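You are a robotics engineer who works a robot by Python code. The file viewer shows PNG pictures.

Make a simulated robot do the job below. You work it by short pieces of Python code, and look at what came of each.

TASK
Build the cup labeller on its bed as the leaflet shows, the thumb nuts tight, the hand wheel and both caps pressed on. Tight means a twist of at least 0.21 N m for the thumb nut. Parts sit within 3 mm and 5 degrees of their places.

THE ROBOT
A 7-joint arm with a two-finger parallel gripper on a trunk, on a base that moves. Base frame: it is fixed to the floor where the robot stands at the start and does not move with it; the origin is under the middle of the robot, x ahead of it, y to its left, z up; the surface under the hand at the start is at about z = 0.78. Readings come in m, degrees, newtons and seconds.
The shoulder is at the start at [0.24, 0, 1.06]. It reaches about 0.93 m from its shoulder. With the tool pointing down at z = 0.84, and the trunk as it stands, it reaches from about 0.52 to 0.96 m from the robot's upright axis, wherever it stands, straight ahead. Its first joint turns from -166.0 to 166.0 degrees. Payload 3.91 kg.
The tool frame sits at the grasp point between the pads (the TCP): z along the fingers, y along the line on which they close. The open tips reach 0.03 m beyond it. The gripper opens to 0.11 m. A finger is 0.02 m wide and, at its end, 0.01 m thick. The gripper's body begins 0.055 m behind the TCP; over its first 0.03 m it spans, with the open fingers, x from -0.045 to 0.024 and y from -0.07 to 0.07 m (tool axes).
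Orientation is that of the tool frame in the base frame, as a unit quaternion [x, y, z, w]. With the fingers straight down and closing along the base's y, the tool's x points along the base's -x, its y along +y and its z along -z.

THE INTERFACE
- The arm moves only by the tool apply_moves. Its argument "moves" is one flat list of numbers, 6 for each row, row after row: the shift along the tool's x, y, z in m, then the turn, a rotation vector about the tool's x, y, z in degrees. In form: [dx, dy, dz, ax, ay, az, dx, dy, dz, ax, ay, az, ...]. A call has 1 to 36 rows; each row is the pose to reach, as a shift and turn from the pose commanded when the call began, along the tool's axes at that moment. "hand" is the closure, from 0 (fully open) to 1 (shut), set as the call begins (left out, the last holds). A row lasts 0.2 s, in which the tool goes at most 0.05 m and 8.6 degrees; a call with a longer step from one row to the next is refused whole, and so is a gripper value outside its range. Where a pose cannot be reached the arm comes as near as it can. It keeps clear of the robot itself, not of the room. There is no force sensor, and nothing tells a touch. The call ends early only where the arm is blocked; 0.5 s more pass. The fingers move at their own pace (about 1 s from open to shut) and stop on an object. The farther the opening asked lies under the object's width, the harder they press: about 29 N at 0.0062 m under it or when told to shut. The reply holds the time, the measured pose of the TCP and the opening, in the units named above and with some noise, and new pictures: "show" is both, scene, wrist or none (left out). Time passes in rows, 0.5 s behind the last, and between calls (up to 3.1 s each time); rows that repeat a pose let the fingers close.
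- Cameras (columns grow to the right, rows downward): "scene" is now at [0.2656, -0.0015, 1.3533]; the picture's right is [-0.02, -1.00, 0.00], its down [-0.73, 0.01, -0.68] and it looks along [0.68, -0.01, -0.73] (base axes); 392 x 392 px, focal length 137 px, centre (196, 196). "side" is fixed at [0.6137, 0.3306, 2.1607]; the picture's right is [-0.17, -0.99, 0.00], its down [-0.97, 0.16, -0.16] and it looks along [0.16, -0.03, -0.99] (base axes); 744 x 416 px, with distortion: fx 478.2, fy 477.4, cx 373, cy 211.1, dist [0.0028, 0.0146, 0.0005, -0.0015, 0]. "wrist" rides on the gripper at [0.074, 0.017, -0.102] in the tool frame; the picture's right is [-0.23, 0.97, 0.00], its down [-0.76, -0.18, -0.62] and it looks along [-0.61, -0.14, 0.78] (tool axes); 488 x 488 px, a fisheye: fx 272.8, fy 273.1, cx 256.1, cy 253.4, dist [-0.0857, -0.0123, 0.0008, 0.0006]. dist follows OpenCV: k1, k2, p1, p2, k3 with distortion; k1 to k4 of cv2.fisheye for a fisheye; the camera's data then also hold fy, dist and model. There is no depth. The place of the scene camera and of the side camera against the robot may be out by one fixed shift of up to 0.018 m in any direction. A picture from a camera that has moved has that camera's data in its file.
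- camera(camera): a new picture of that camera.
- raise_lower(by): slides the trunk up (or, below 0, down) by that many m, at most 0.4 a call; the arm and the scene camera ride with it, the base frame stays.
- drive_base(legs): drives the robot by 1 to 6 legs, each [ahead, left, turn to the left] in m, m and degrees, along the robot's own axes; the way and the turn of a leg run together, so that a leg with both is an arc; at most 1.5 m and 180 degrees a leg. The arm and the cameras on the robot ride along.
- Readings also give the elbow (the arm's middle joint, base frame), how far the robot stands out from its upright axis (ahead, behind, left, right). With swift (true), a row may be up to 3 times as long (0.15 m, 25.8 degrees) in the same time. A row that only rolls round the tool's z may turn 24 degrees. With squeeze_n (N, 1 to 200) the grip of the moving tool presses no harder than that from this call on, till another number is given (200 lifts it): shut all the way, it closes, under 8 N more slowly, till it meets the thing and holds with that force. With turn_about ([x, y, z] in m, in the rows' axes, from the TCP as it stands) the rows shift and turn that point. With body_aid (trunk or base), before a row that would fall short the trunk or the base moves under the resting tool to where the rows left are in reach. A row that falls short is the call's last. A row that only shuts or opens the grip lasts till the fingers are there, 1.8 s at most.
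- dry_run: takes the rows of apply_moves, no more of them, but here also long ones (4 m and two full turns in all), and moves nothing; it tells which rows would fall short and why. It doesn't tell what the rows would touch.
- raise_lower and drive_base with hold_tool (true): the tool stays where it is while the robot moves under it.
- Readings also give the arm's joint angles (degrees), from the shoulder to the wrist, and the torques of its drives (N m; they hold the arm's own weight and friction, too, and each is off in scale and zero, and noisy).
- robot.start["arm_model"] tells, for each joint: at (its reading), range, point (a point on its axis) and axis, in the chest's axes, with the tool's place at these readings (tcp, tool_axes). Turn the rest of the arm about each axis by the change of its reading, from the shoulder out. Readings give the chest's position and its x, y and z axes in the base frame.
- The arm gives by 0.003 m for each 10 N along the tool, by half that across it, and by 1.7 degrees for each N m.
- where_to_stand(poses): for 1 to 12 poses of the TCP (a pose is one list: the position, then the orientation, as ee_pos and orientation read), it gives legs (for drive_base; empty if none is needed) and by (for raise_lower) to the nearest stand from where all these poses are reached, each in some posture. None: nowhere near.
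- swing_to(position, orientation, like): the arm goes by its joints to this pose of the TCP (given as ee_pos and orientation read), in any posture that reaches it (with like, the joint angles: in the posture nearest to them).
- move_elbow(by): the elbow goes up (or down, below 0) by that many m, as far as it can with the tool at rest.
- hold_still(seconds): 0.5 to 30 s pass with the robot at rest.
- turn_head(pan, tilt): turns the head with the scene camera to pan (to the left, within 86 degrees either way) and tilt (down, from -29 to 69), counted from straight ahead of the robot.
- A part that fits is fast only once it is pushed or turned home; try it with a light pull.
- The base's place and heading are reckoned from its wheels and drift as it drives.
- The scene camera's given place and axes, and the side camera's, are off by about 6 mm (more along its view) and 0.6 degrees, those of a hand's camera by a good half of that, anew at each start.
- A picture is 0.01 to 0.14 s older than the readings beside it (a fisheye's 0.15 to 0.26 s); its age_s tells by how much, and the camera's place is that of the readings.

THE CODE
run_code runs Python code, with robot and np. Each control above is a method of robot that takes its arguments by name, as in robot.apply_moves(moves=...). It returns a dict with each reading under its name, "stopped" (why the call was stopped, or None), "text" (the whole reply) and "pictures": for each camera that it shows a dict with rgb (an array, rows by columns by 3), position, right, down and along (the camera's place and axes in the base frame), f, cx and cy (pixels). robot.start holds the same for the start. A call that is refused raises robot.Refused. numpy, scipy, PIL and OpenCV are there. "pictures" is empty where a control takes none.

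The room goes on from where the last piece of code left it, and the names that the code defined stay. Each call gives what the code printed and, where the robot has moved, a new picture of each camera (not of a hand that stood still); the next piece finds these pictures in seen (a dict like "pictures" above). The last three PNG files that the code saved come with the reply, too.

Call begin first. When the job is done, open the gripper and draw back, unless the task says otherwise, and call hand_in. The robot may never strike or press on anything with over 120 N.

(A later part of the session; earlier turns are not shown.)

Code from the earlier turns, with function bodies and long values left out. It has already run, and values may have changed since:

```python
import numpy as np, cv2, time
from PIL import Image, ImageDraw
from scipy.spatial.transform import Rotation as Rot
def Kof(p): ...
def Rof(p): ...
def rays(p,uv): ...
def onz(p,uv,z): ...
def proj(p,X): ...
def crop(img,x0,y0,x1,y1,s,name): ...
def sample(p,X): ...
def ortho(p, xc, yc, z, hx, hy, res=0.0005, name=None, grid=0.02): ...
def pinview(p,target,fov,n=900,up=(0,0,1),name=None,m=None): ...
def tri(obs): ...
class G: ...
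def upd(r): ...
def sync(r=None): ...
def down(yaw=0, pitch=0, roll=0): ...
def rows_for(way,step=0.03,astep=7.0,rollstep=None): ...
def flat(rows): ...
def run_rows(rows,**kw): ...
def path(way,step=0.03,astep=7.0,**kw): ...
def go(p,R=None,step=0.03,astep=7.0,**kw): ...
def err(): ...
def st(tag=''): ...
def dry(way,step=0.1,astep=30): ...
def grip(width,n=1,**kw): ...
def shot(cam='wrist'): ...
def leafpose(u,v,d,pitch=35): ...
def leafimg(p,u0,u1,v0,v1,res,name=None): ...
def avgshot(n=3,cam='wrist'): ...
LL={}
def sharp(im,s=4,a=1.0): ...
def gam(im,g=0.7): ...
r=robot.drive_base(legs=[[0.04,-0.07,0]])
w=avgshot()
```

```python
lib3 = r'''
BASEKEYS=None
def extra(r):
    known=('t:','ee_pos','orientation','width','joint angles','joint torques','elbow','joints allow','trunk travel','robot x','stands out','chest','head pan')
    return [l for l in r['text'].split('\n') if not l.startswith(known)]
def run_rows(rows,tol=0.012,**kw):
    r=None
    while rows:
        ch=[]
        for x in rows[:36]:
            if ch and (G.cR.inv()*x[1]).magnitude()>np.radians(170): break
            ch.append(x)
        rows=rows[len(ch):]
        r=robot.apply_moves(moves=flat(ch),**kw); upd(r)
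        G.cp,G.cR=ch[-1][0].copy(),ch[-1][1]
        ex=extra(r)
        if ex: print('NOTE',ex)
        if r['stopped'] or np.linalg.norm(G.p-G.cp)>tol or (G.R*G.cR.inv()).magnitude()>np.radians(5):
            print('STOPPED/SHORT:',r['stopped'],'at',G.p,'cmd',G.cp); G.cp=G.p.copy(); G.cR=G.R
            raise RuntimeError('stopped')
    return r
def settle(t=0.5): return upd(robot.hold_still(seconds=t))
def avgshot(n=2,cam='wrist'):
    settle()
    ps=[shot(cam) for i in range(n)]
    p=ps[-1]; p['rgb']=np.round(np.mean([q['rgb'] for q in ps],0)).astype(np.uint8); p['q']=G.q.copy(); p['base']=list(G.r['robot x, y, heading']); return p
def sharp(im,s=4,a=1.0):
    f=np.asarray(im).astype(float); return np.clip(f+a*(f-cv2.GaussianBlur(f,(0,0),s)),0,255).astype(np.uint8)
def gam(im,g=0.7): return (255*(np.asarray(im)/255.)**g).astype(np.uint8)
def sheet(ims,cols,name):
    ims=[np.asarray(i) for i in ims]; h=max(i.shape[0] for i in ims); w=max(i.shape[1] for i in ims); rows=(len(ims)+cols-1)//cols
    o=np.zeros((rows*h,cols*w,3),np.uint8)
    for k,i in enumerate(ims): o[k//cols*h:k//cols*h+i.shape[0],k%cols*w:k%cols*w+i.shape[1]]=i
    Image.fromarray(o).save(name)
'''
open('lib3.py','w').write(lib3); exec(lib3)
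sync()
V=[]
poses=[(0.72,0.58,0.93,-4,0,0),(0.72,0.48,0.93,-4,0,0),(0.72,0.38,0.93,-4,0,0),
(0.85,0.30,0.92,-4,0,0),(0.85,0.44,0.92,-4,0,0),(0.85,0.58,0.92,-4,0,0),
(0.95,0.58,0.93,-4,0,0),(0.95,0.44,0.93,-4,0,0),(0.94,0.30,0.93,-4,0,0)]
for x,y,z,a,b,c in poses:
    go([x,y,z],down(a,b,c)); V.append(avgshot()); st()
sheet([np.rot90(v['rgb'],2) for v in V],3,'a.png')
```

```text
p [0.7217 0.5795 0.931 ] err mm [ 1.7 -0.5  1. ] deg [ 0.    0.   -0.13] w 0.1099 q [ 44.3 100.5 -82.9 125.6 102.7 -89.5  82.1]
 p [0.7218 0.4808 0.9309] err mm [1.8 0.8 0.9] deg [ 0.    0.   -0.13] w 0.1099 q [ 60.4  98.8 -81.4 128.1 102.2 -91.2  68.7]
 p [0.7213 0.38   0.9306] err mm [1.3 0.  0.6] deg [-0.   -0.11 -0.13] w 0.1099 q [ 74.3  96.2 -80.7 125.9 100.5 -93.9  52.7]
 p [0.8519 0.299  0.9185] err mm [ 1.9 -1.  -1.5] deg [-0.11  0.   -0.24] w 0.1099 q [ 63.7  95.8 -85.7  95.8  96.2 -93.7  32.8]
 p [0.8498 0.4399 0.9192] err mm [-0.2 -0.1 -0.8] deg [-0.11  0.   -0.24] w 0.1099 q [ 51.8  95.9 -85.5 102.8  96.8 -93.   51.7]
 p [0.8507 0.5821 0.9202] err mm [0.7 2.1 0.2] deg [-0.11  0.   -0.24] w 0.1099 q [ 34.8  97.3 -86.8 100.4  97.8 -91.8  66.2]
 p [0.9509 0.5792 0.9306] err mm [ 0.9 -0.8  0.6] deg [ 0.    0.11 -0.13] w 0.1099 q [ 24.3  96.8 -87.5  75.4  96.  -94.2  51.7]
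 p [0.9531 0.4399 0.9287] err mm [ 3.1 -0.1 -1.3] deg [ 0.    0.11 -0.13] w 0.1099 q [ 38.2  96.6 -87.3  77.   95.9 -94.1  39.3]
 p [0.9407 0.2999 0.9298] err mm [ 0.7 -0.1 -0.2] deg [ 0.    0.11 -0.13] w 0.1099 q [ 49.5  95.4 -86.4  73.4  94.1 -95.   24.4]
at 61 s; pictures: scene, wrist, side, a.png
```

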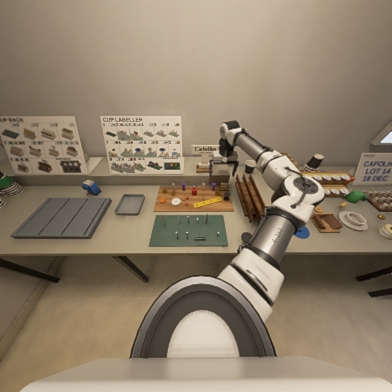

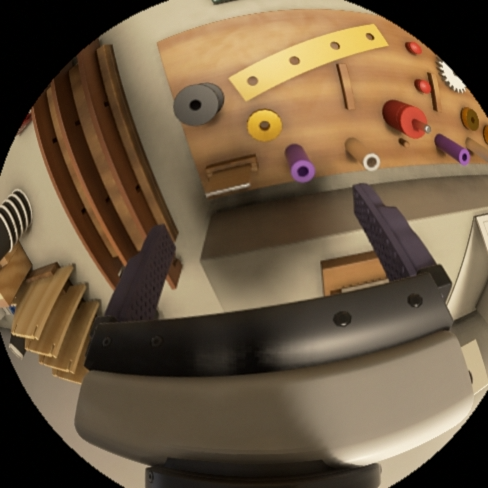

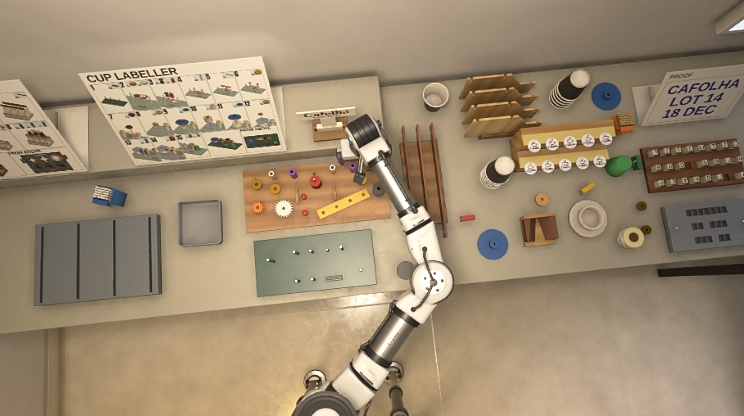

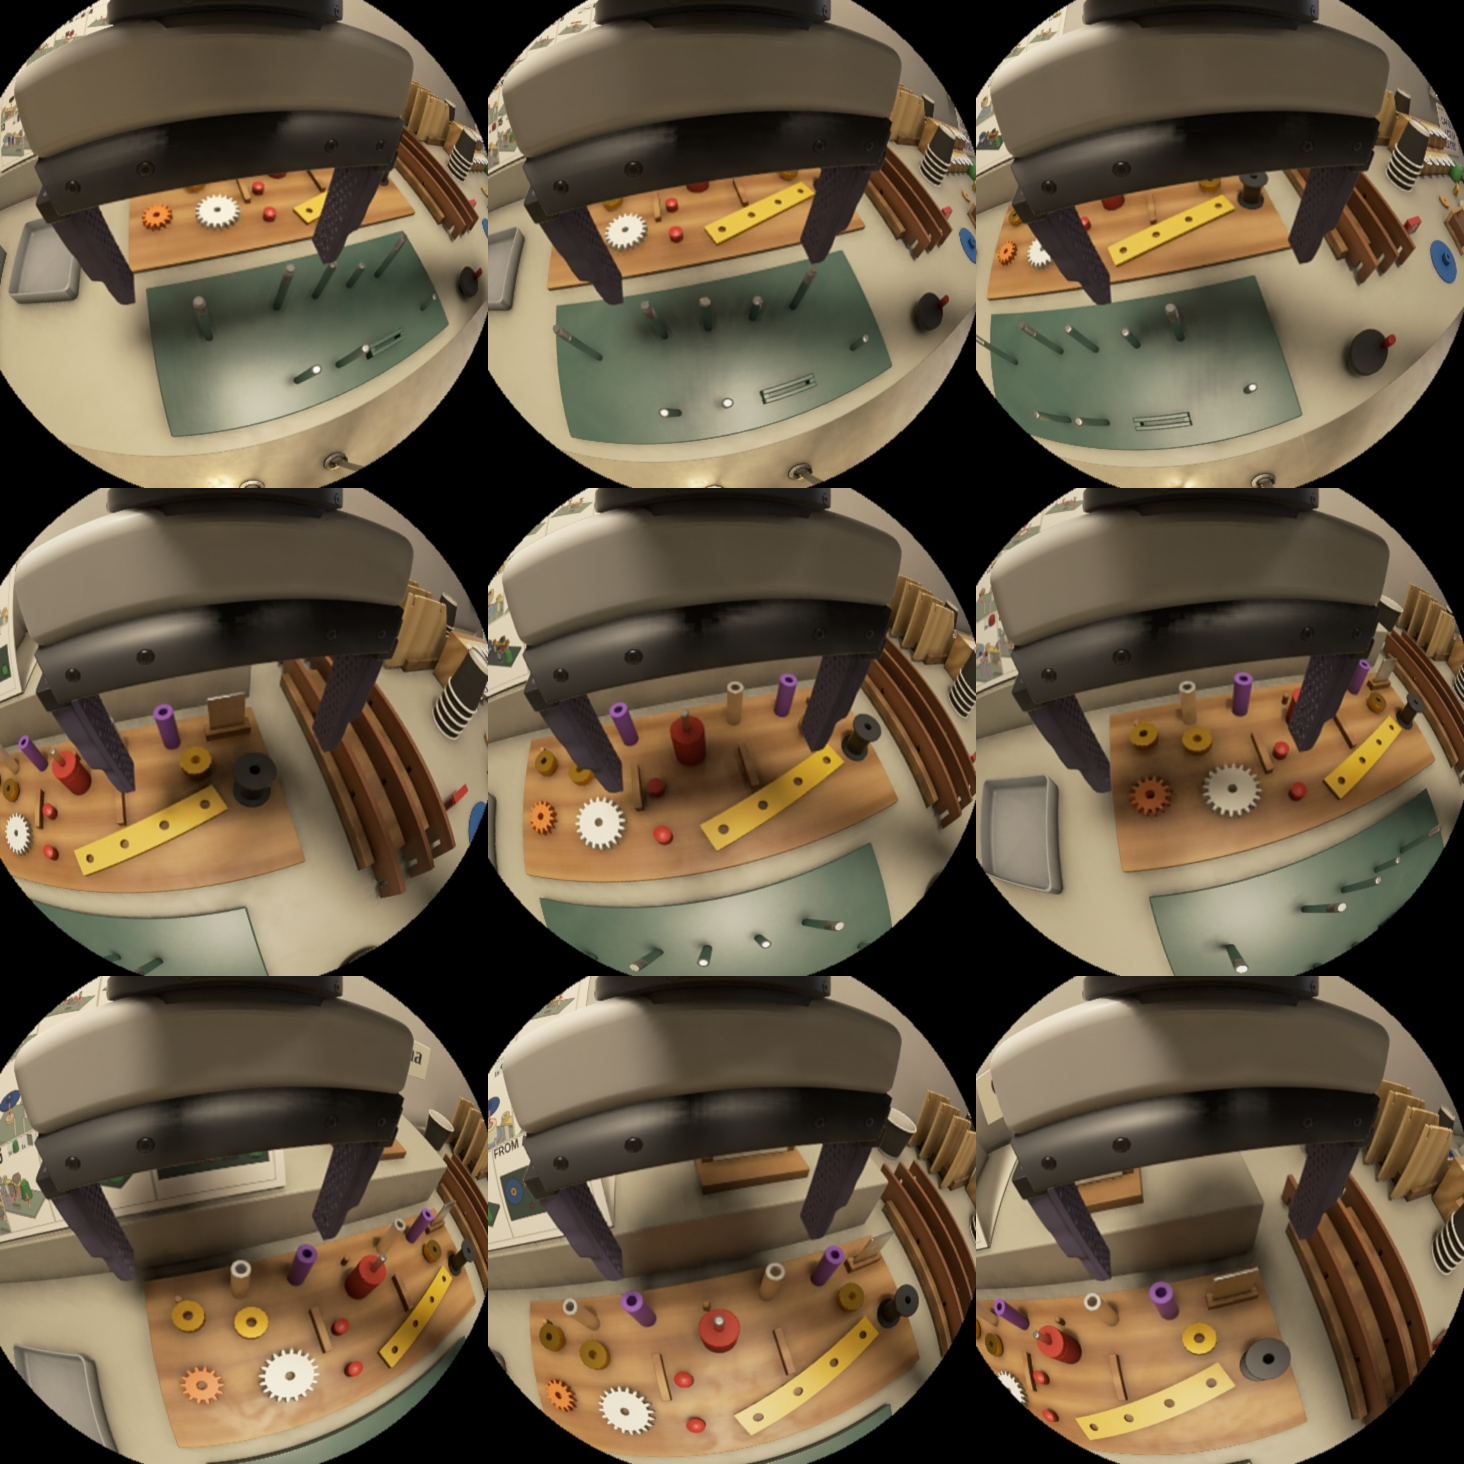

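```python
poses=[(0.84,0.46,0.95,-50,0,0),(0.84,0.44,0.94,-94,0,0),(0.76,0.44,0.94,-94,0,0),(0.82,0.50,0.94,-4,-22,0),(0.84,0.47,0.94,-4,22,0),(0.82,0.47,0.94,-4,0,22),(0.82,0.47,0.94,-4,0,-22),
(0.82,0.50,0.95,41,0,0),(0.84,0.52,0.94,86,0,0),(0.74,0.52,0.94,86,0,0),(0.78,0.50,0.95,131,0,0),(0.80,0.47,0.94,176,0,0),(0.70,0.47,0.94,176,0,0),(0.76,0.47,1.02,86,0,0),(0.80,0.47,1.05,-4,0,0)]
go([0.84,0.40,0.96],down(-4))
for x,y,z,a,b,c in poses:
    t=dry([([x,y,z],down(a,b,c))])
    if 'every row' not in t: print('skip',x,y,z,a,b,c,t); continue
    go([x,y,z],down(a,b,c)); V.append(avgshot()); st()
sheet([cv2.resize(np.rot90(v['rgb'],2).copy(),(330,330),interpolation=cv2.INTER_AREA) for v in V[9:]],5,'a.png')
import pickle; pickle.dump(V,open('V.pkl','wb'))
```

```text
p [0.8427 0.4592 0.9506] err mm [ 2.7 -0.8  0.6] deg [-0.15 -0.06  0.05] w 0.1099 q [ 50.9 102.7 -86.  103.7 103.3 -90.8  99.4]
 p [0.841  0.4397 0.9417] err mm [ 1.  -0.3  1.7] deg [0.   0.   0.03] w 0.1099 q [ 53.4 104.5 -88.7 104.2 104.4 -87.7 140.7]
 p [0.7599 0.439  0.94  ] err mm [-0.1 -1.   0. ] deg [0.   0.   0.03] w 0.1099 q [ 63.1 105.9 -85.7 120.4 105.9 -85.6 147.3]
 p [0.8202 0.5002 0.9407] err mm [0.2 0.2 0.7] deg [-0.06  0.15  0.04] w 0.1099 q [  40.5  100.7  -90.6   91.8  118.1 -102.9   53.1]
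 p [0.8405 0.4701 0.9394] err mm [ 0.5  0.1 -0.6] deg [ 0.03  0.3  -0.32] w 0.1099 q [ 57.4 104.6 -87.6 120.3  83.9 -75.3  66.3]
 p [0.8204 0.4698 0.94  ] err mm [ 0.4 -0.2  0. ] deg [ 0.03 -0.11 -0.22] w 0.1099 q [ 60.6  93.8 -82.  108.7 110.6 -79.7  48.4]
 p [0.8204 0.4701 0.9393] err mm [ 0.4  0.1 -0.7] deg [-0.03  0.14 -0.11] w 0.1099 q [ 41.4 111.7 -96.1 107.   99.4 -98.   62.8]
 p [0.8204 0.5007 0.95  ] err mm [0.4 0.7 0. ] deg [ 0.07  0.15 -0.14] w 0.1099 q [ 48.3 102.6 -84.9 108.  103.6 -90.8  15.7]
 p [0.8383 0.52   0.9416] err mm [-1.7  0.   1.6] deg [ 0.08  0.08 -0.05] w 0.1099 q [ 43.5  98.7 -84.3 104.   99.9 -93.4 -28.7]
 p [0.7406 0.5212 0.9406] err mm [0.6 1.2 0.6] deg [ 0.   -0.   -0.05] w 0.1099 q [ 52.5  99.6 -81.4 123.6 102.8 -91.7 -17.8]
 p [0.7816 0.5007 0.9488] err mm [ 1.6  0.7 -1.2] deg [ 0.15  0.06 -0.29] w 0.1099 q [ 51.3  95.5 -79.6 116.3  99.6 -96.7 -68.8]
 p [0.8006 0.4716 0.9387] err mm [ 0.6  1.6 -1.3] deg [ 0.13  0.34 -0.13] w 0.1099 q [  53.    92.   -79.4  112.8   96.3  -99.  -119.4]
 p [0.7001 0.469  0.9393] err mm [ 0.1 -1.  -0.7] deg [-0.   -0.   -0.24] w 0.1099 q [  62.7   90.1  -77.4  131.9   98.6  -99.2 -109.8]
 p [0.7613 0.4703 1.0204] err mm [1.3 0.3 0.4] deg [ 0.17  0.16 -0.13] w 0.1099 q [ 58.7 107.  -76.2 116.7 111.5 -94.1 -29. ]
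 p [0.8015 0.469  1.0508] err mm [ 1.5 -1.   0.8] deg [ 0.12  0.11 -0.13] w 0.1099 q [ 54.6 110.9 -77.6 106.9 113.8 -95.   55.8]
at 98 s; pictures: scene, wrist, side, a.png
```

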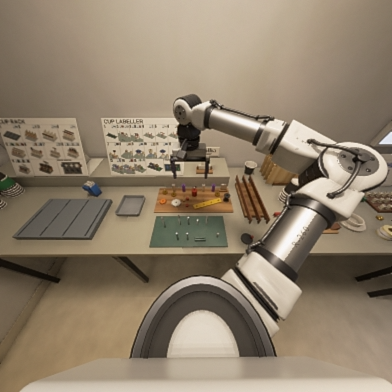

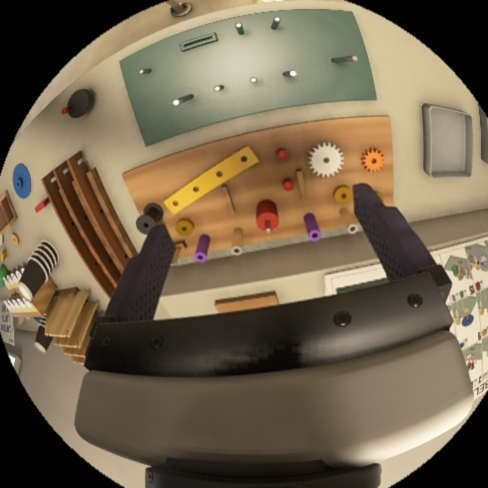

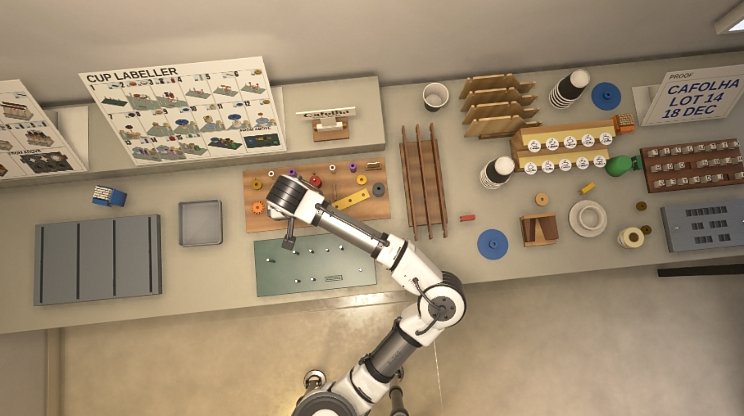

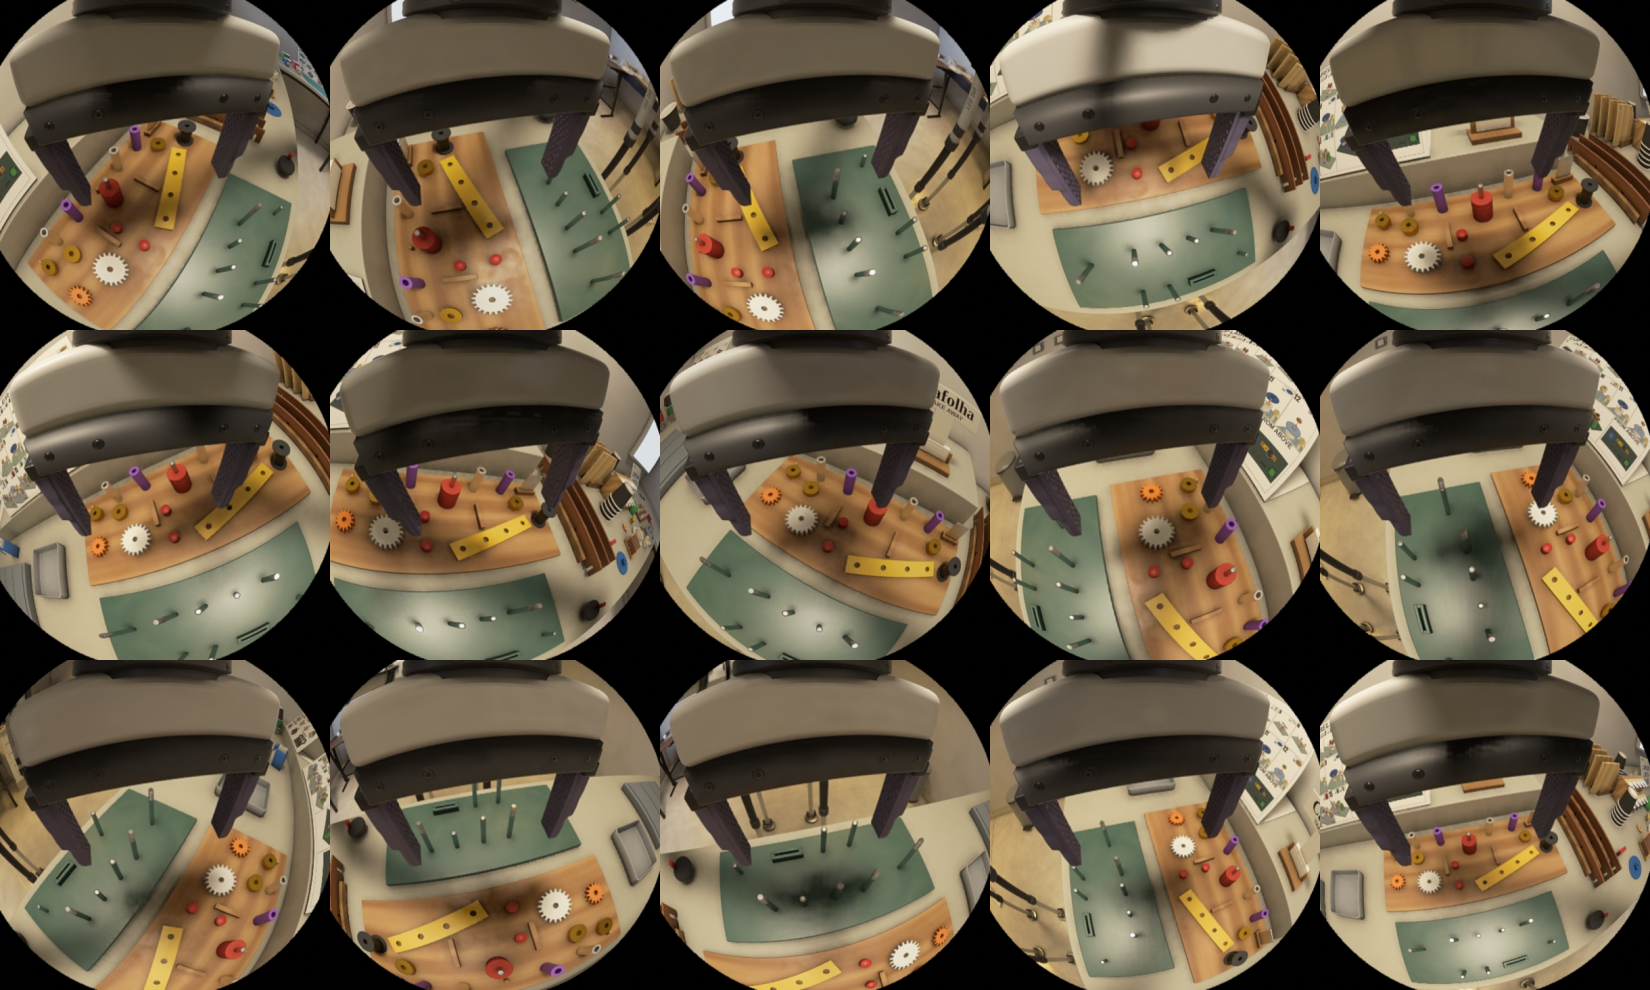

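```python
ts=np.array([v['R'].inv().apply(v['position']-v['ee']) for v in V]); print(ts.mean(0),ts.std(0))
Rs=Rot.concatenate([v['R'].inv()*Rot.from_matrix(Rof(v)) for v in V]); Rm0=Rs.mean(); print(Rm0.as_matrix(),(Rs*Rm0.inv()).as_rotvec(degrees=True).std(0))
tm0=ts.mean(0)
mask=np.zeros((488,488),np.uint8); cv2.circle(mask,(256,253),250,1,-1)
cv2.fillPoly(mask,[np.array([(0,488),(60,380),(88,312),(103,310),(125,255),(140,245),(147,225),(164,218),(180,245),(160,313),(260,303),(382,278),(350,213),(348,180),(370,180),(386,203),(402,208),(440,258),(455,275),(460,330),(488,400),(488,488)])],0)
im=np.mean([v['rgb'] for v in V],0).astype(np.uint8); im2=im.copy(); im2[mask==0]=im2[mask==0]//2+60
crop(np.hstack([im,im2]),0,0,976,488,1.7,'a.png')
ortho(V[7],0.90,0.45,0.79,0.11,0.22,res=0.0003,name='b.png')
print([v['base'] for v in V])
```

```text
[ 0.0737  0.0173 -0.1023] [0.0009 0.001  0.0009]
[[-0.2264 -0.7619 -0.6068]
 [ 0.974  -0.1772 -0.1409]
 [-0.0001 -0.623   0.7822]] [0.0825 0.087  0.0801]
[[0.1121, 0.4892, -3.9], [0.1121, 0.4892, -3.9], [0.1121, 0.4892, -3.9], [0.1121, 0.4892, -3.9], [0.1121, 0.4892, -3.9], [0.1121, 0.4892, -3.9], [0.1121, 0.4892, -3.9], [0.1121, 0.4892, -3.9], [0.1121, 0.4892, -3.9], [0.1121, 0.4892, -3.9], [0.1121, 0.4892, -3.9], [0.1121, 0.4892, -3.9], [0.1121, 0.4892, -3.9], [0.1121, 0.4892, -3.9], [0.1121, 0.4892, -3.9], [0.1121, 0.4892, -3.9], [0.1121, 0.4892, -3.9], [0.1121, 0.4892, -3.9], [0.1121, 0.4892, -3.9], [0.1121, 0.4892, -3.9], [0.1121, 0.4892, -3.9], [0.1121, 0.4892, -3.9], [0.1121, 0.4892, -3.9], [0.1121, 0.4892, -3.9]]
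at 98 s; pictures: a.png, b.png
```

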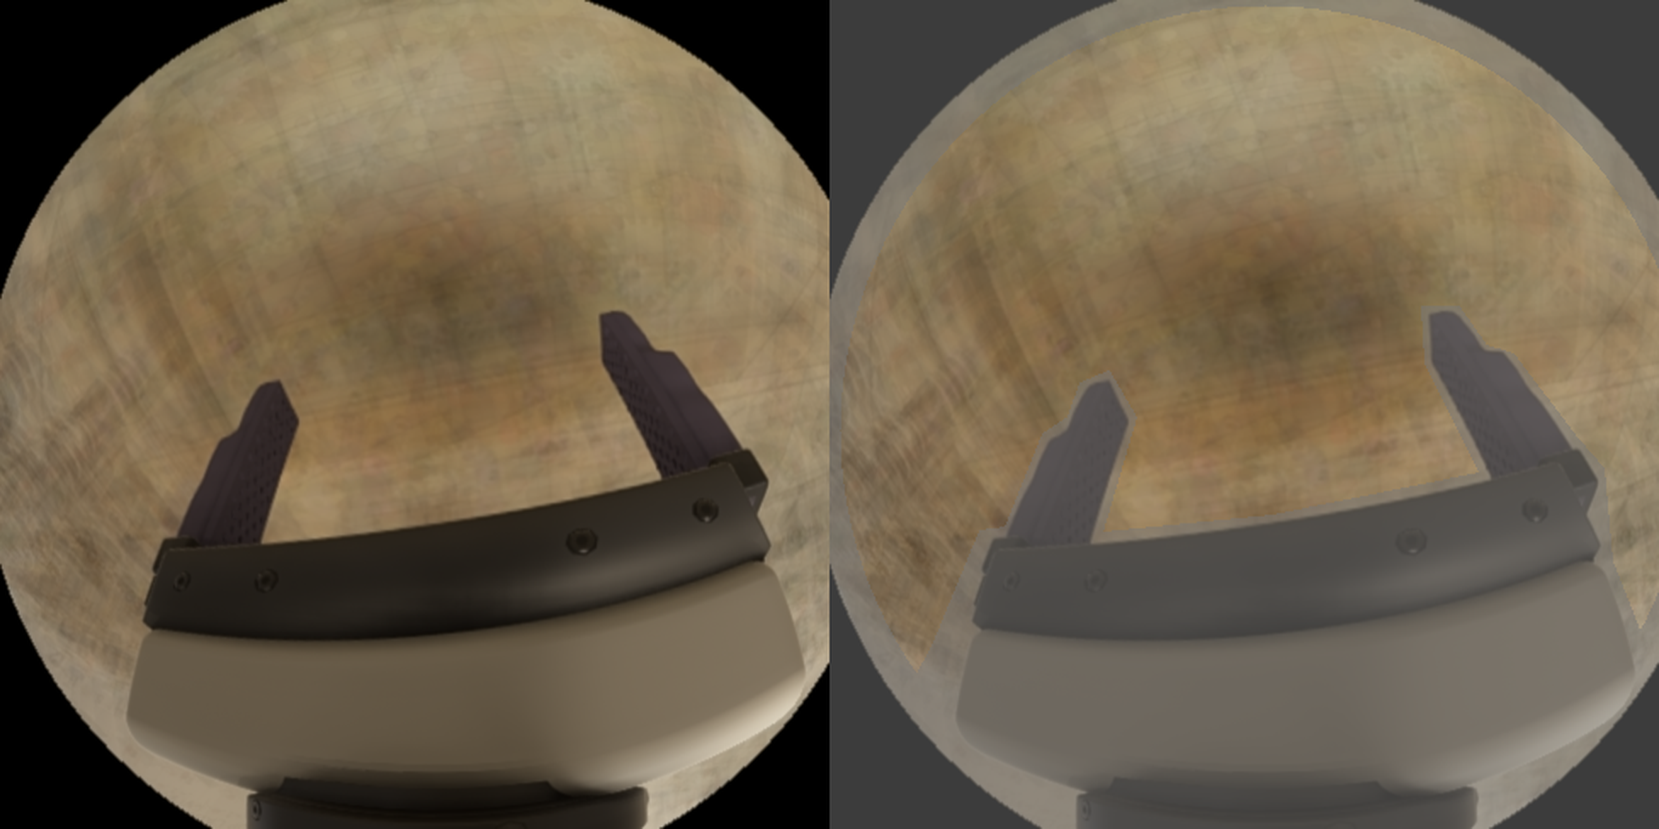

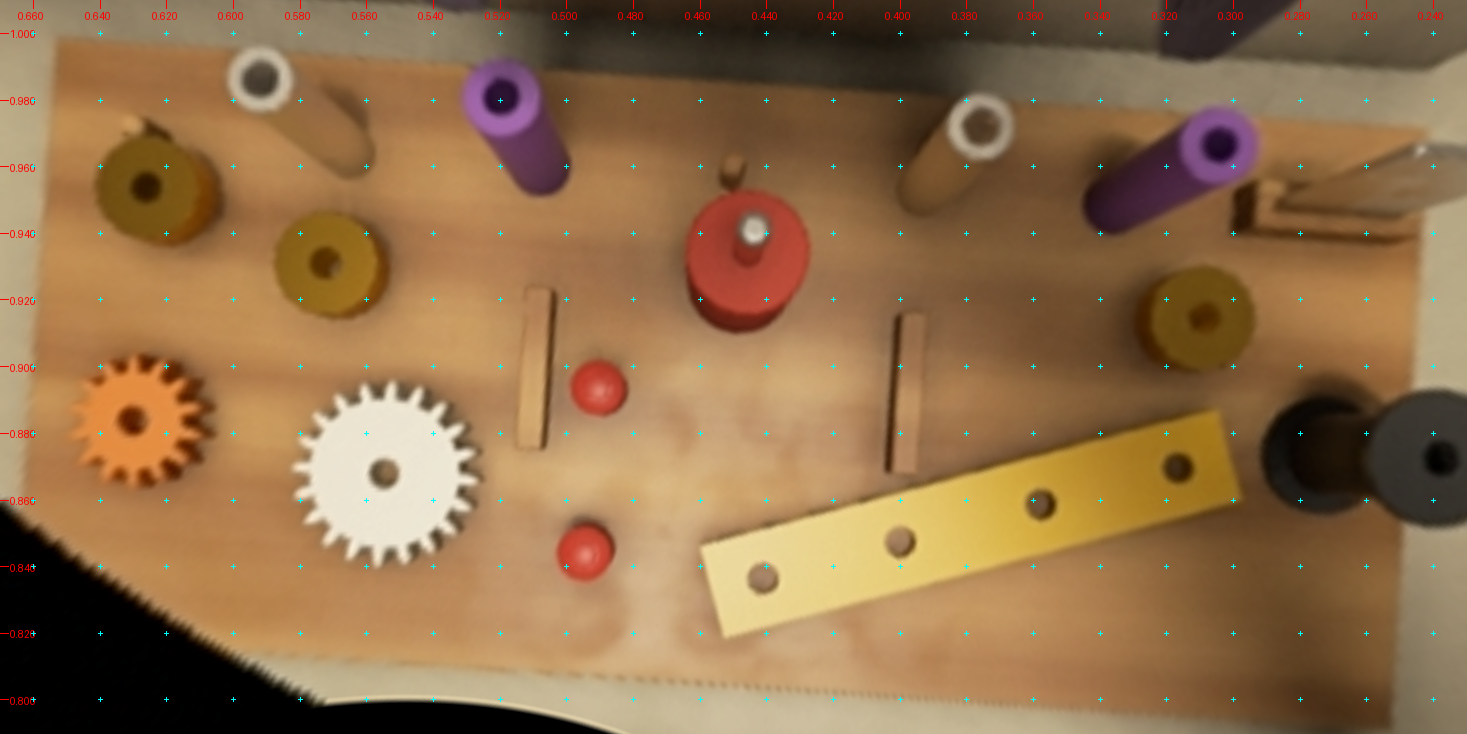

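```python
for i in range(5):
    settle(); p=shot(); print(G.p,G.r['orientation'],p['position'],p['along'],p['right'],p['R'].inv().apply(p['position']-p['ee']))
for i in range(3):
    r=robot.apply_moves(moves=[0]*6,show='wrist'); upd(r); p=r['pictures']['wrist']; print(G.p,p['position'],p['along'],G.R.inv().apply(p['position']-G.p))
print(np.round((ts-tm0)*1000,1))
```

```text
[0.8014 0.469  1.0508] [0.036, 0.999, 0.001, -0.001] [0.7276 0.4931 1.1523] [ 0.594  -0.181  -0.7839] [0.2945 0.9556 0.0026] [ 0.0756  0.0189 -0.1013]
[0.8015 0.469  1.0508] [0.036, 0.999, 0.001, -0.001] [0.7276 0.4931 1.1523] [ 0.594  -0.181  -0.7839] [0.2946 0.9556 0.0025] [ 0.0757  0.0189 -0.1013]
[0.8015 0.469  1.0508] [0.036, 0.999, 0.001, -0.001] [0.7276 0.4931 1.1523] [ 0.594  -0.181  -0.7839] [0.2946 0.9556 0.0025] [ 0.0757  0.0189 -0.1013]
[0.8015 0.469  1.0508] [0.036, 0.999, 0.001, -0.001] [0.7276 0.4931 1.1523] [ 0.594  -0.181  -0.7839] [0.2945 0.9556 0.0025] [ 0.0757  0.0189 -0.1013]
[0.8015 0.469  1.0508] [0.036, 0.999, 0.001, -0.001] [0.7276 0.4931 1.1523] [ 0.594  -0.181  -0.7839] [0.2946 0.9556 0.0025] [ 0.0757  0.0189 -0.1013]
[0.8015 0.469  1.0508] [0.7276 0.4931 1.1523] [ 0.594  -0.181  -0.7839] [ 0.0757  0.0189 -0.1013]
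[0.8015 0.469  1.0508] [0.7276 0.4931 1.1523] [ 0.594  -0.181  -0.7839] [ 0.0757  0.0189 -0.1013]
[0.8015 0.469  1.0508] [0.7276 0.4931 1.1523] [ 0.594  -0.181  -0.7839] [ 0.0757  0.0189 -0.1013]
[[ 0.5  0.2  0.6]
 [ 0.  -0.2  0.5]
 [-1.2 -0.3  0.3]
 [ 0.1 -0.1 -0.4]
 [-1.   0.7 -0.7]
 [-0.7 -1.6  0.1]
 [ 1.2 -0.3  0.2]
 [ 1.2  0.2  0.4]
 [ 0.3  0.5  1.5]
 [-0.8  1.9 -1. ]
 [-0.3  1.   1.2]
 [ 0.2  0.9  1.1]
 [-1.  -0.9 -0.7]
 [-0.3 -0.2 -0.4]
 [-1.6  0.6  1. ]
 [-0.2 -0.6 -1. ]
 [-0.  -0.1 -1.6]
 [-0.9 -1.6 -0.1]
 [ 0.8 -2.3  1.8]
 [ 0.9  0.3 -0.9]
 [-0.2  1.3 -1. ]
 [ 1.3  0.6 -0.4]
 [-0.4 -1.5 -1.4]
 [ 2.   1.6  1. ]]
at 102 s; pictures: scene, wrist, side
```

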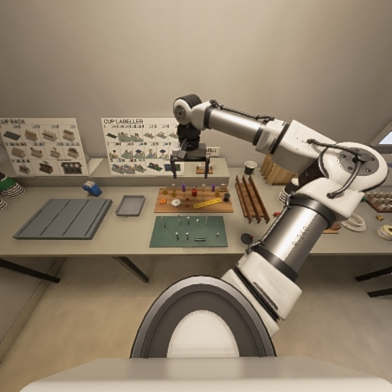

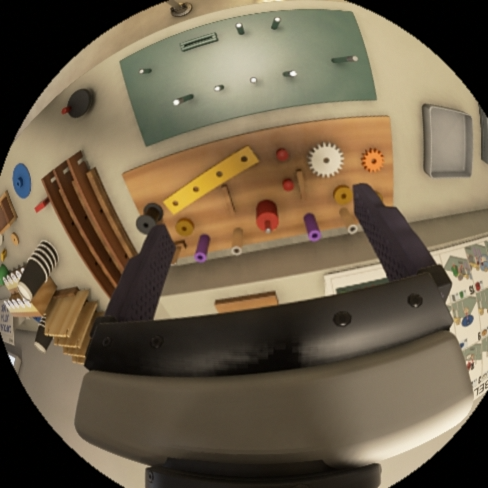

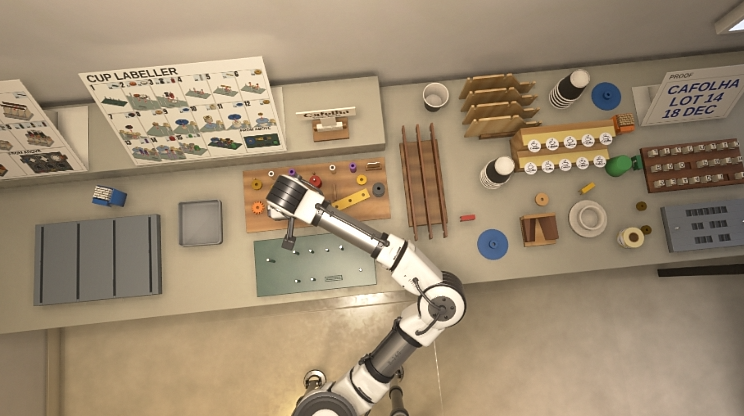

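```python
allp=[(0.72,0.58,0.93,-4,0,0),(0.72,0.48,0.93,-4,0,0),(0.72,0.38,0.93,-4,0,0),(0.85,0.30,0.92,-4,0,0),(0.85,0.44,0.92,-4,0,0),(0.85,0.58,0.92,-4,0,0),(0.95,0.58,0.93,-4,0,0),(0.95,0.44,0.93,-4,0,0),(0.94,0.30,0.93,-4,0,0)]+poses
def camtool(v):
    R=Rot.from_matrix(Rof(v))*Rm0.inv(); return v['position']-R.apply(tm0),R
E=[]
for v,c in zip(V,allp):
    p,R=camtool(v); E.append(np.r_[(v['ee']-c[:3])*1000,(p-c[:3])*1000,(R*down(*c[3:]).inv()).as_rotvec(degrees=True)])
E=np.array(E); print(np.round(E,2)); print(E.mean(0),E.std(0))
```

```text
[[ 1.7  -0.5   1.    1.29 -0.24  0.39  0.05 -0.02 -0.15]
 [ 1.8   0.8   0.9   1.81  0.62  0.41  0.04 -0.04 -0.17]
 [ 1.3   0.    0.6   2.27 -0.39  0.19  0.01 -0.01 -0.14]
 [ 1.9  -1.   -1.5   1.66 -0.82 -1.23  0.03  0.09 -0.26]
 [-0.2  -0.1  -0.8   0.92  0.95 -0.08  0.07 -0.05 -0.19]
 [ 0.7   2.1   0.2   1.4   0.86  0.1   0.03 -0.02 -0.13]
 [ 0.9  -0.8   0.6  -0.15 -1.21  0.62 -0.06 -0.01 -0.21]
 [ 3.1  -0.1  -1.3   2.01  0.12 -1.6  -0.03  0.08 -0.15]
 [ 0.7  -0.1  -0.2   0.72  0.43 -1.48  0.01 -0.03 -0.11]
 [ 2.7  -0.8   0.6   4.24  0.13  1.28  0.05  0.08 -0.09]
 [ 1.   -0.3   1.7   1.86 -0.51  0.44  0.05  0.02 -0.05]
 [-0.1  -1.    0.    0.63 -0.71 -1.16  0.05  0.04 -0.04]
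 [ 0.2   0.2   0.7   1.42 -0.91  1.02 -0.11  0.1   0.05]
 [ 0.5   0.1  -0.6   0.65  0.12 -0.12  0.03  0.3  -0.2 ]
 [ 0.4  -0.2   0.    1.93  0.73 -0.76 -0.04 -0.09 -0.04]
 [ 0.4   0.1  -0.7   0.7  -0.08  0.56 -0.06  0.1  -0.06]
 [ 0.4   0.7   0.    0.68  0.34  1.56 -0.02  0.09 -0.24]
 [-1.7   0.    1.6   0.22  0.71  1.7   0.1   0.03 -0.18]
 [ 0.6   1.2   0.6   2.77  0.25 -1.25 -0.01  0.07 -0.12]
 [ 1.6   0.7  -1.2   1.74 -0.06 -0.16  0.26  0.09 -0.14]
 [ 0.6   1.6  -1.3   0.41  0.33 -0.39  0.15  0.29 -0.1 ]
 [ 0.1  -1.   -0.7   1.12 -1.55 -0.1   0.08  0.14 -0.21]
 [ 1.3   0.3   0.4   3.11  0.38  1.77  0.06 -0.03 -0.1 ]
 [ 1.5  -1.    0.8  -0.28  0.88 -0.2   0.17  0.09 -0.07]]
[ 0.8917  0.0375  0.0583  1.3805  0.016   0.0634  0.0375  0.0555 -0.129 ] [0.9785 0.8123 0.8907 1.0287 0.6726 0.9644 0.0778 0.0933 0.0717]
at 102 s; pictures: none, as the robot has not moved
```

```python
lib4 = r'''
from scipy.optimize import least_squares
from scipy import ndimage as ndi
def fimg(p):
    if 'fl' not in p: p['fl']=p['rgb'].astype(np.float32)
    return p['fl']
def samp2(p,uv):
    uv=uv.astype(np.float64); f=fimg(p)
    if 'sp' not in p: p['sp']=[ndi.spline_filter(f[...,c],3) for c in range(3)]
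    return np.stack([ndi.map_coordinates(p['sp'][c],[uv[...,1],uv[...,0]],order=3,prefilter=False,mode='nearest') for c in range(3)],-1)
def inmask(uv,m=None):
    m=mask if m is None else m
    u=np.round(uv[...,0]).astype(int); v=np.round(uv[...,1]).astype(int)
    ok=(u>=2)&(u<m.shape[1]-2)&(v>=2)&(v<m.shape[0]-2)
    return ok&(m[np.clip(v,0,m.shape[0]-1),np.clip(u,0,m.shape[1]-1)]>0)
def edges(p,uv,n,L=2.0,wvec=None,sig=0.6):
    s=np.arange(-L-1.5,L+1.5001,0.25)
    c=samp2(p,uv[:,None,:]+s[None,:,None]*n[:,None,:])
    g=ndi.gaussian_filter1d(c,sig*4,axis=1,order=1,mode='nearest')*4
    m=np.linalg.norm(g,axis=2) if wvec is None else g@np.asarray(wvec,float)
    mm=m[:,6:-6]; k=mm.argmax(1); i=np.arange(len(k)); kk=k+6
    a,b,c_=m[i,kk-1],m[i,kk],m[i,kk+1]
    den=a-2*b+c_; d=np.where(den<-1e-9,0.5*(a-c_)/np.where(den<-1e-9,den,-1),0)
    ok=(b>=a)&(b>=c_)
    off=s[kk]+0.25*np.clip(d,-1,1)
    return off,np.where(ok,b,0)
def circ(c,r,th): return np.stack([c[0]+r*np.cos(th),c[1]+r*np.sin(th),np.full(len(th),c[2])],1)
def cnorm(p,c,r,th):
    uv=proj(p,circ(c,r,th)); t=proj(p,circ(c,r,th+0.01))-uv; n=np.stack([t[:,1],-t[:,0]],1); n/=np.linalg.norm(n,axis=1,keepdims=True)
    o=proj(p,circ(c,r*1.05,th))-uv; n*=np.sign((n*o).sum(1))[:,None]
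    return uv,n
def fitcirc(p,c,r,search=0.004,m=None,N=40,freer=True,th=None,wvec=None,minfrac=0.8):
    th=np.linspace(0,2*np.pi,N,endpoint=False) if th is None else th
    c=np.array(c,float)
    uv,n=cnorm(p,c,r,th)
    if inmask(uv,m).mean()<minfrac: return None
    if search:
        g=np.arange(-search,search+1e-9,0.0005); D=np.stack(np.meshgrid(g,g),-1).reshape(-1,2)
        U=proj(p,circ(c,r,th)[None]+np.c_[D,np.zeros(len(D))][:,None,:])
        d=samp2(p,U+0.9*n)-samp2(p,U-0.9*n)
        e=np.linalg.norm(d,axis=2) if wvec is None else np.maximum(d@np.asarray(wvec,float),0)
        sc=(np.sqrt(e)*inmask(U,m)).mean(1); c[:2]+=D[sc.argmax()]
    r0=r
    for it in range(3):
        uv,n=cnorm(p,c,r,th); off,s=edges(p,uv,n,L=1.5 if it else 2.0,wvec=wvec); ok=(s>2)&inmask(uv,m)
        if ok.mean()<minfrac*0.7: return None
        e=uv+off[:,None]*n; w=np.sqrt(np.minimum(s,15)/15)
        def res(x): return (((proj(p,circ([x[0]/1e3,x[1]/1e3,c[2]],x[2]/1e3 if freer else r0,th))-e)*n).sum(1)*w)[ok]
        o=least_squares(res,[c[0]*1e3,c[1]*1e3,r*1e3],loss='soft_l1',f_scale=0.25)
        c[:2]=o.x[:2]/1e3; r=o.x[2]/1e3 if freer else r0
    return dict(c=c,r=r,uv=proj(p,c),rms=float(np.sqrt(np.mean(o.fun**2))),frac=float(ok.mean()),s=float(np.median(s[ok])))
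'''
open('lib4.py','w').write(lib4); exec(lib4)
F={'bar1':((0.8365,0.441,0.79),0.0046),'bar2':((0.8475,0.400,0.79),0.0046),'bar3':((0.8587,0.358,0.79),0.0046),'bar4':((0.8695,0.3165,0.79),0.0046),
'wg':((0.868,0.5545,0.79),0.0044),'og':((0.884,0.630,0.79),0.0044),'nut1':((0.9538,0.626,0.79),0.0044),'nut2':((0.931,0.5723,0.79),0.0044),'nut3':((0.9147,0.3085,0.79),0.0044)}
for k,(c,r_) in F.items():
    z=0.80 if 'nut' in k else 0.794
    F[k]=(onz(V[7],proj(V[7],np.array(c)),z),r_)
OBS={}
for k,(c,r_) in F.items():
    for i,v in enumerate(V):
        o=fitcirc(v,c,r_,search=0.007)
        if o and o['rms']<0.35 and abs(o['r']-r_)<0.001 and o['frac']>0.8: OBS[(k,i)]=o
    print(k,[i for i in range(len(V)) if (k,i) in OBS], np.mean([o['r'] for kk,o in OBS.items() if kk[0]==k]))
for k in ['bar1','wg']:
    print(np.array([np.r_[i,(OBS[k,i]['c']-F[k][0])[:2]*1000,OBS[k,i]['r']*1000,OBS[k,i]['rms']] for i in range(len(V)) if (k,i) in OBS]).round(2))
```

```text
bar1 [0, 1, 2, 3, 4, 5, 6, 7, 8, 9, 10, 11, 12, 13, 14, 15, 16, 17, 18, 19, 20, 21, 22, 23] 0.0043839182209669
bar2 [1, 2, 3, 4, 5, 6, 7, 8, 9, 10, 11, 12, 13, 15, 16, 17, 18, 19, 20, 21, 22, 23] 0.004447609608885026
bar3 [1, 2, 3, 4, 5, 6, 7, 8, 9, 10, 13, 14, 15, 16, 17, 18, 19, 20, 22, 23] 0.0043492344516976224
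bar4 [1, 2, 3, 4, 5, 6, 7, 8, 10, 13, 14, 15, 16, 20, 22, 23] 0.004256667930583938
wg [0, 1, 3, 4, 5, 6, 7, 9, 10, 11, 12, 13, 14, 15, 16, 17, 19, 20, 21, 22, 23] 0.004241748204673824
og [0, 2, 4, 5, 6, 7, 9, 13, 14, 15, 16, 17, 19, 20, 22, 23] 0.004166551223637751
nut1 [4, 5, 6, 7, 9, 13, 14, 15, 16, 17, 19, 20] 0.004104042982257038
nut2 [3, 5, 6, 7, 9, 10, 13, 14, 16, 17, 18, 19, 20, 23] 0.0042798919425585365
nut3 [3, 5, 6, 7, 8, 9, 10, 13, 15, 16, 22, 23] 0.004111728896956725
[[ 0.    0.45  0.53  3.81  0.14]
 [ 1.   -0.08  0.56  4.15  0.09]
 [ 2.    0.02  0.78  4.21  0.1 ]
 [ 3.    0.24 -0.92  4.47  0.06]
 [ 4.    1.89 -0.03  4.52  0.09]
 [ 5.    1.82 -0.32  4.36  0.04]
 [ 6.    0.76 -0.7   4.35  0.06]
 [ 7.    0.03  0.2   4.67  0.08]
 [ 8.    0.94 -0.92  4.42  0.08]
 [ 9.    2.2  -2.03  4.4   0.16]
 [10.   -0.38 -3.15  4.35  0.17]
 [11.   -1.74 -2.35  4.39  0.06]
 [12.    0.91  0.2   4.48  0.11]
 [13.    0.97 -0.7   4.42  0.07]
 [14.    1.53  0.65  4.36  0.09]
 [15.    0.73  0.25  4.34  0.09]
 [16.    0.11  1.16  4.39  0.09]
 [17.   -2.45  3.22  4.55  0.1 ]
 [18.   -1.98  2.6   4.45  0.07]
 [19.   -3.67  1.78  4.52  0.08]
 [20.   -4.57  0.45  4.32  0.07]
 [21.   -5.73 -0.31  4.6   0.11]
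 [22.    0.62  2.8   4.44  0.06]
 [23.   -1.33  1.29  4.23  0.09]]
[[ 0.    3.65 -1.73  3.77  0.09]
 [ 1.    3.15 -0.42  3.91  0.1 ]
 [ 3.    1.85  1.    3.99  0.05]
 [ 4.    3.59  0.21  4.32  0.07]
 [ 5.    3.51 -2.22  4.29  0.12]
 [ 6.    1.05 -2.15  4.42  0.07]
 [ 7.    0.03  0.36  4.33  0.06]
 [ 9.    3.6  -2.86  4.44  0.07]
 [10.   -0.24 -4.2   4.47  0.08]
 [11.   -0.33 -3.77  4.34  0.08]
 [12.    2.04 -0.53  4.37  0.11]
 [13.    3.44 -0.73  4.36  0.07]
 [14.    2.79  0.21  4.19  0.08]
 [15.    2.98 -0.92  4.37  0.15]
 [16.    1.86  1.34  4.31  0.14]
 [17.   -1.14  3.35  4.25  0.14]
 [19.   -2.54  2.27  4.34  0.07]
 [20.   -4.77  0.58  4.3   0.08]
 [21.   -4.29 -0.02  4.27  0.07]
 [22.    2.45  3.42  3.91  0.08]
 [23.   -0.09  0.43  4.11  0.09]]
at 102 s; pictures: none, as the robot has not moved
```

```python
def BA(OBS,F,alpha=0.5,sp=0.7,sr=0.05,intr=False,verbose=True,spx=0.15):
    keys=list(F); nv=len(V); nk=len(keys)
    T0=[]
    for v in V:
        p,R=camtool(v); T0.append((alpha*p+(1-alpha)*v['ee'],R))
    byv={i:[k for k in keys if (k,i) in OBS] for i in range(nv)}
    def unpack(x): return x[:3],x[3:6],x[6:10],x[10:10+3*nk].reshape(-1,3),x[10+3*nk:].reshape(-1,6)
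    def cam(i,dt,dr,di,dv):
        p,R=T0[i]; p=p+dv[i,:3]/1e3; R=Rot.from_rotvec(dv[i,3:],degrees=True)*R
        M=(R*Rm0*Rot.from_rotvec(dr,degrees=True)).as_matrix()
        d=V[i]['dist'].copy(); d[0]+=di[3]/100
        return dict(position=p+R.apply(tm0+dt/1e3),right=M[:,0],down=M[:,1],along=M[:,2],f=272.8+di[0],fy=273.1+di[0],cx=256.1+di[1],cy=253.4+di[2],dist=d,model='fisheye')
    def res(x):
        dt,dr,di,X,dv=unpack(x); out=[]
        for i in range(nv):
            if not byv[i]: continue
            c=cam(i,dt,dr,di,dv); idx=[keys.index(k) for k in byv[i]]
            out.append(((proj(c,X[idx]/1e3)-np.array([OBS[k,i]['uv'] for k in byv[i]]))/spx).ravel())
        out+= [dv[:,:3].ravel()/sp,dv[:,3:].ravel()/sr,di/(np.array([3,2,2,1]) if intr else 1e-3),dt/5]
        return np.concatenate(out)
    x0=np.r_[np.zeros(10),np.array([F[k][0] for k in keys]).ravel()*1e3,np.zeros(6*nv)]
    o=least_squares(res,x0,loss='soft_l1',f_scale=2.0,max_nfev=40)
    dt,dr,di,X,dv=unpack(o.x); n=2*sum(len(b) for b in byv.values())
    cov=np.linalg.inv(o.jac.T@o.jac); sd=np.sqrt(np.diag(cov))
    if verbose: print('alpha',alpha,'cost %.1f'%o.cost,'px rms %.3f'%(np.sqrt(np.mean(o.fun[:n]**2))*spx),'dt',dt.round(2),'+-',sd[:3].round(2),'dr',dr.round(3),'+-',sd[3:6].round(3),'di',di.round(2),'dv sd',dv.std(0).round(3))
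    return dict(dt=dt,dr=dr,di=di,X={k:X[j]/1e3 for j,k in enumerate(keys)},dv=dv,cams=[dict(cam(i,dt,dr,di,dv),rgb=V[i]['rgb']) for i in range(nv)],T0=T0,fun=o.fun[:n]*spx)
t0=time.time()
for a in (0,0.5,1): B=BA(OBS,F,a)
B=BA(OBS,F,0.5,intr=True); print(B['X'],time.time()-t0)
```

```text
alpha 0 cost 65.3 px rms 0.067 dt [ 4.25 -0.68 -0.03] +- [0.29 0.27 1.01] dr [-0.224  0.058  0.222] +- [0.046 0.061 0.071] di [-0.  0.  0. -0.] dv sd [0.647 0.645 0.603 0.017 0.011 0.045]
alpha 0.5 cost 56.8 px rms 0.066 dt [ 4.12 -0.76 -0.02] +- [0.29 0.26 0.96] dr [-0.24   0.074  0.215] +- [0.046 0.06  0.069] di [-0.  0.  0. -0.] dv sd [0.593 0.439 0.521 0.018 0.011 0.045]
alpha 1 cost 67.9 px rms 0.066 dt [ 3.99 -0.84  0.07] +- [0.29 0.26 0.98] dr [-0.255  0.093  0.207] +- [0.046 0.061 0.07 ] di [-0.  0.  0. -0.] dv sd [0.817 0.439 0.723 0.02  0.014 0.045]
alpha 0.5 cost 50.9 px rms 0.061 dt [ 4.82 -0.56 -0.31] +- [0.47 0.28 1.  ] dr [-0.287  0.194  0.231] +- [0.062 0.082 0.069] di [ 0.83  0.58 -0.13 -0.22] dv sd [0.569 0.432 0.51  0.016 0.011 0.039]
{'bar1': array([0.8352, 0.4412, 0.7935]), 'bar2': array([0.8459, 0.4007, 0.7935]), 'bar3': array([0.8568, 0.3592, 0.7937]), 'bar4': array([0.8675, 0.3187, 0.7937]), 'wg': array([0.8668, 0.5517, 0.7971]), 'og': array([0.8824, 0.6252, 0.7971]), 'nut1': array([0.9494, 0.6184, 0.8011]), 'nut2': array([0.9274, 0.567 , 0.8011]), 'nut3': array([0.9107, 0.3158, 0.8014])} 35.84268641471863
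at 102 s; pictures: none, as the robot has not moved
```

```python
B=BA(OBS,F,0.5,verbose=False)
lib5 = r'''
def fixcam(v):
    p,R=camtool(v); p=0.5*(p+v['ee'])
    return mkcam(v,p,R)
def mkcam(v,p,R):
    M=(R*RM).as_matrix(); c=dict(v)
    c.update(position=p+R.apply(TM),right=M[:,0],down=M[:,1],along=M[:,2],tcp=np.array(p),R=R); c.update(INTR)
    return c
def shifted(c,d):
    c=dict(c); c['position']=c['position']+d
    if 'tcp' in c: c['tcp']=c['tcp']+d
    return c
# primitives return (points, tangents)
def P_circ(x,y,z,r,N=32,a0=0,a1=2*np.pi):
    th=a0+(a1-a0)*(np.arange(N)+0.5)/N
    return np.stack([x+r*np.cos(th),y+r*np.sin(th),np.full(N,z)],1),np.stack([-np.sin(th),np.cos(th),0*th],1)
def P_arc(cam,x,y,z,r,near=True,N=16,half=80):
    a=np.arctan2(cam[1]-y,cam[0]-x)+(0 if near else np.pi)
    return P_circ(x,y,z,r,N,a-np.radians(half),a+np.radians(half))
def P_line(a,b,N=20,m=0.05):
    a=np.asarray(a,float); b=np.asarray(b,float); t=np.linspace(m,1-m,N)[:,None]
    return a+(b-a)*t,np.tile((b-a)/np.linalg.norm(b-a),(N,1))
def P_sil(cam,x,y,z0,z1,r,N=10,r1=None):
    r1=r if r1 is None else r1
    d=np.array([cam[0]-x,cam[1]-y]); D=np.linalg.norm(d); a=np.arctan2(d[1],d[0])
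    rc=r+(r1-r)*(cam[2]-z0)/(z1-z0)
    b=np.arccos(np.clip(rc/D,-0.999,0.999)); out=[]
    for s in (1,-1):
        u=np.array([np.cos(a+s*b),np.sin(a+s*b)])
        out.append(P_line([x+r*u[0],y+r*u[1],z0],[x+r1*u[0],y+r1*u[1],z1],N))
    return cat(out)
def cat(L): return np.concatenate([l[0] for l in L]),np.concatenate([l[1] for l in L])
def fitmodel(views,fn,x0,sig=None,Ls=(3,2,1.5,1.2),thr=2.5,masks=None,fs=0.2,wvec=None):
    """fn(x,view)->(pts,tan); x in mm-like units"""
    x=np.array(x0,float); x0=x.copy(); sig=np.full(len(x),1e3) if sig is None else np.asarray(sig,float)
    for L in Ls:
        data=[]
        for j,v in enumerate(views):
            X,T=fn(x,v); uv=proj(v,X); t=proj(v,X+T*1e-4)-uv; n=np.stack([t[:,1],-t[:,0]],1); n/=np.linalg.norm(n,axis=1,keepdims=True)+1e-12
            ok=inmask(uv,masks[j] if masks is not None else v.get('mask'))
            off,s=edges(v,uv,n,L,wvec=wvec); ok&=s>thr
            data.append((uv+off[:,None]*n,n,np.sqrt(np.minimum(s,12)/12),ok))
        def res(x):
            out=[(((proj(v,fn(x,v)[0])-e)*n).sum(1)*w)[ok] for v,(e,n,w,ok) in zip(views,data)]
            return np.concatenate(out+[(x-x0)/sig*0.5])
        o=least_squares(res,x,loss='cauchy',f_scale=fs*max(1,L/1.5),max_nfev=30); x=o.x
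    f=o.fun[:-len(x)]
    try: sd=np.sqrt(np.diag(np.linalg.inv(o.jac.T@o.jac)))*0.3
    except Exception: sd=np.full(len(x),np.nan)
    return x,dict(n=len(f),tot=sum(len(d[3]) for d in data),med=float(np.median(np.abs(f))) if len(f) else 9,inl=float((np.abs(f)<0.4).mean()) if len(f) else 0,sd=sd,data=data)
def overlay(v,curves,center,half=40,s=6,g=0.75,cols=None):
    """zoomed crop round a 3D point (turned upright), with projected points"""
    c=proj(v,np.asarray(center,float)) if len(center)==3 else np.asarray(center,float)
    n=int(2*half*s); u=c[0]-(np.arange(n)-n/2)/s; w=c[1]-(np.arange(n)-n/2)/s
    U,W_=np.meshgrid(u,w); im=gam(cv2.remap(v['rgb'],U.astype(np.float32),W_.astype(np.float32),cv2.INTER_CUBIC),g).copy()
    cols=cols or [(0,255,255),(255,0,255),(255,255,0),(0,255,0),(255,0,0)]
    for i,X in enumerate(curves):
        X=X[0] if isinstance(X,tuple) else X
        for q in proj(v,np.asarray(X,float).reshape(-1,3)):
            a=(-(q-c)*s+n/2)
            if np.all(np.abs(a)<1e4): cv2.circle(im,(int(round(a[0])),int(round(a[1]))),1,cols[i%len(cols)],-1)
    return im
'''
open('lib5.py','w').write(lib5); exec(lib5)
TM=tm0+B['dt']/1e3; RM=Rm0*Rot.from_rotvec(B['dr'],degrees=True); INTR={}
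CV=B['cams']
def bedfn(x,v):
    cx,cy,yaw,hx,hy,zt,zb=x; a=np.radians(yaw); ex=np.array([np.cos(a),np.sin(a)]); ey=np.array([-np.sin(a),np.cos(a)]); c=np.array([cx,cy]); cam=v['position'][:2]*1e3
    out=[]
    for nrm,h,t,l,N in ((ex,hx,ey,hy,50),(-ex,hx,ey,hy,50),(ey,hy,ex,hx,24),(-ey,hy,ex,hx,24)):
        m=c+nrm*h; z=zb if (cam-m)@nrm>0 else zt
        out.append(P_line(np.r_[m-t*l,z]/1e3,np.r_[m+t*l,z]/1e3,N,0.02))
    return cat(out)
xb,info=fitmodel(CV,bedfn,[698,487,-4,80,170,785,780],Ls=(6,4,3,2,1.5)); print(xb,info['med'],info['inl'],info['sd'])
ims=[overlay(CV[i],[bedfn(xb,CV[i])],(256,170),half=200,s=2) for i in (1,2,18,21)]
sheet([i[150:] for i in ims],2,'a.png')
```

```text
[697.4919 487.9274  -4.0366  79.971  169.8083 789.8884 783.962 ] 0.1465527818521225 0.90963554667998 [0.0243 0.0271 0.0103 0.0294 0.0466 0.0686 0.1532]
at 102 s; pictures: a.png
```

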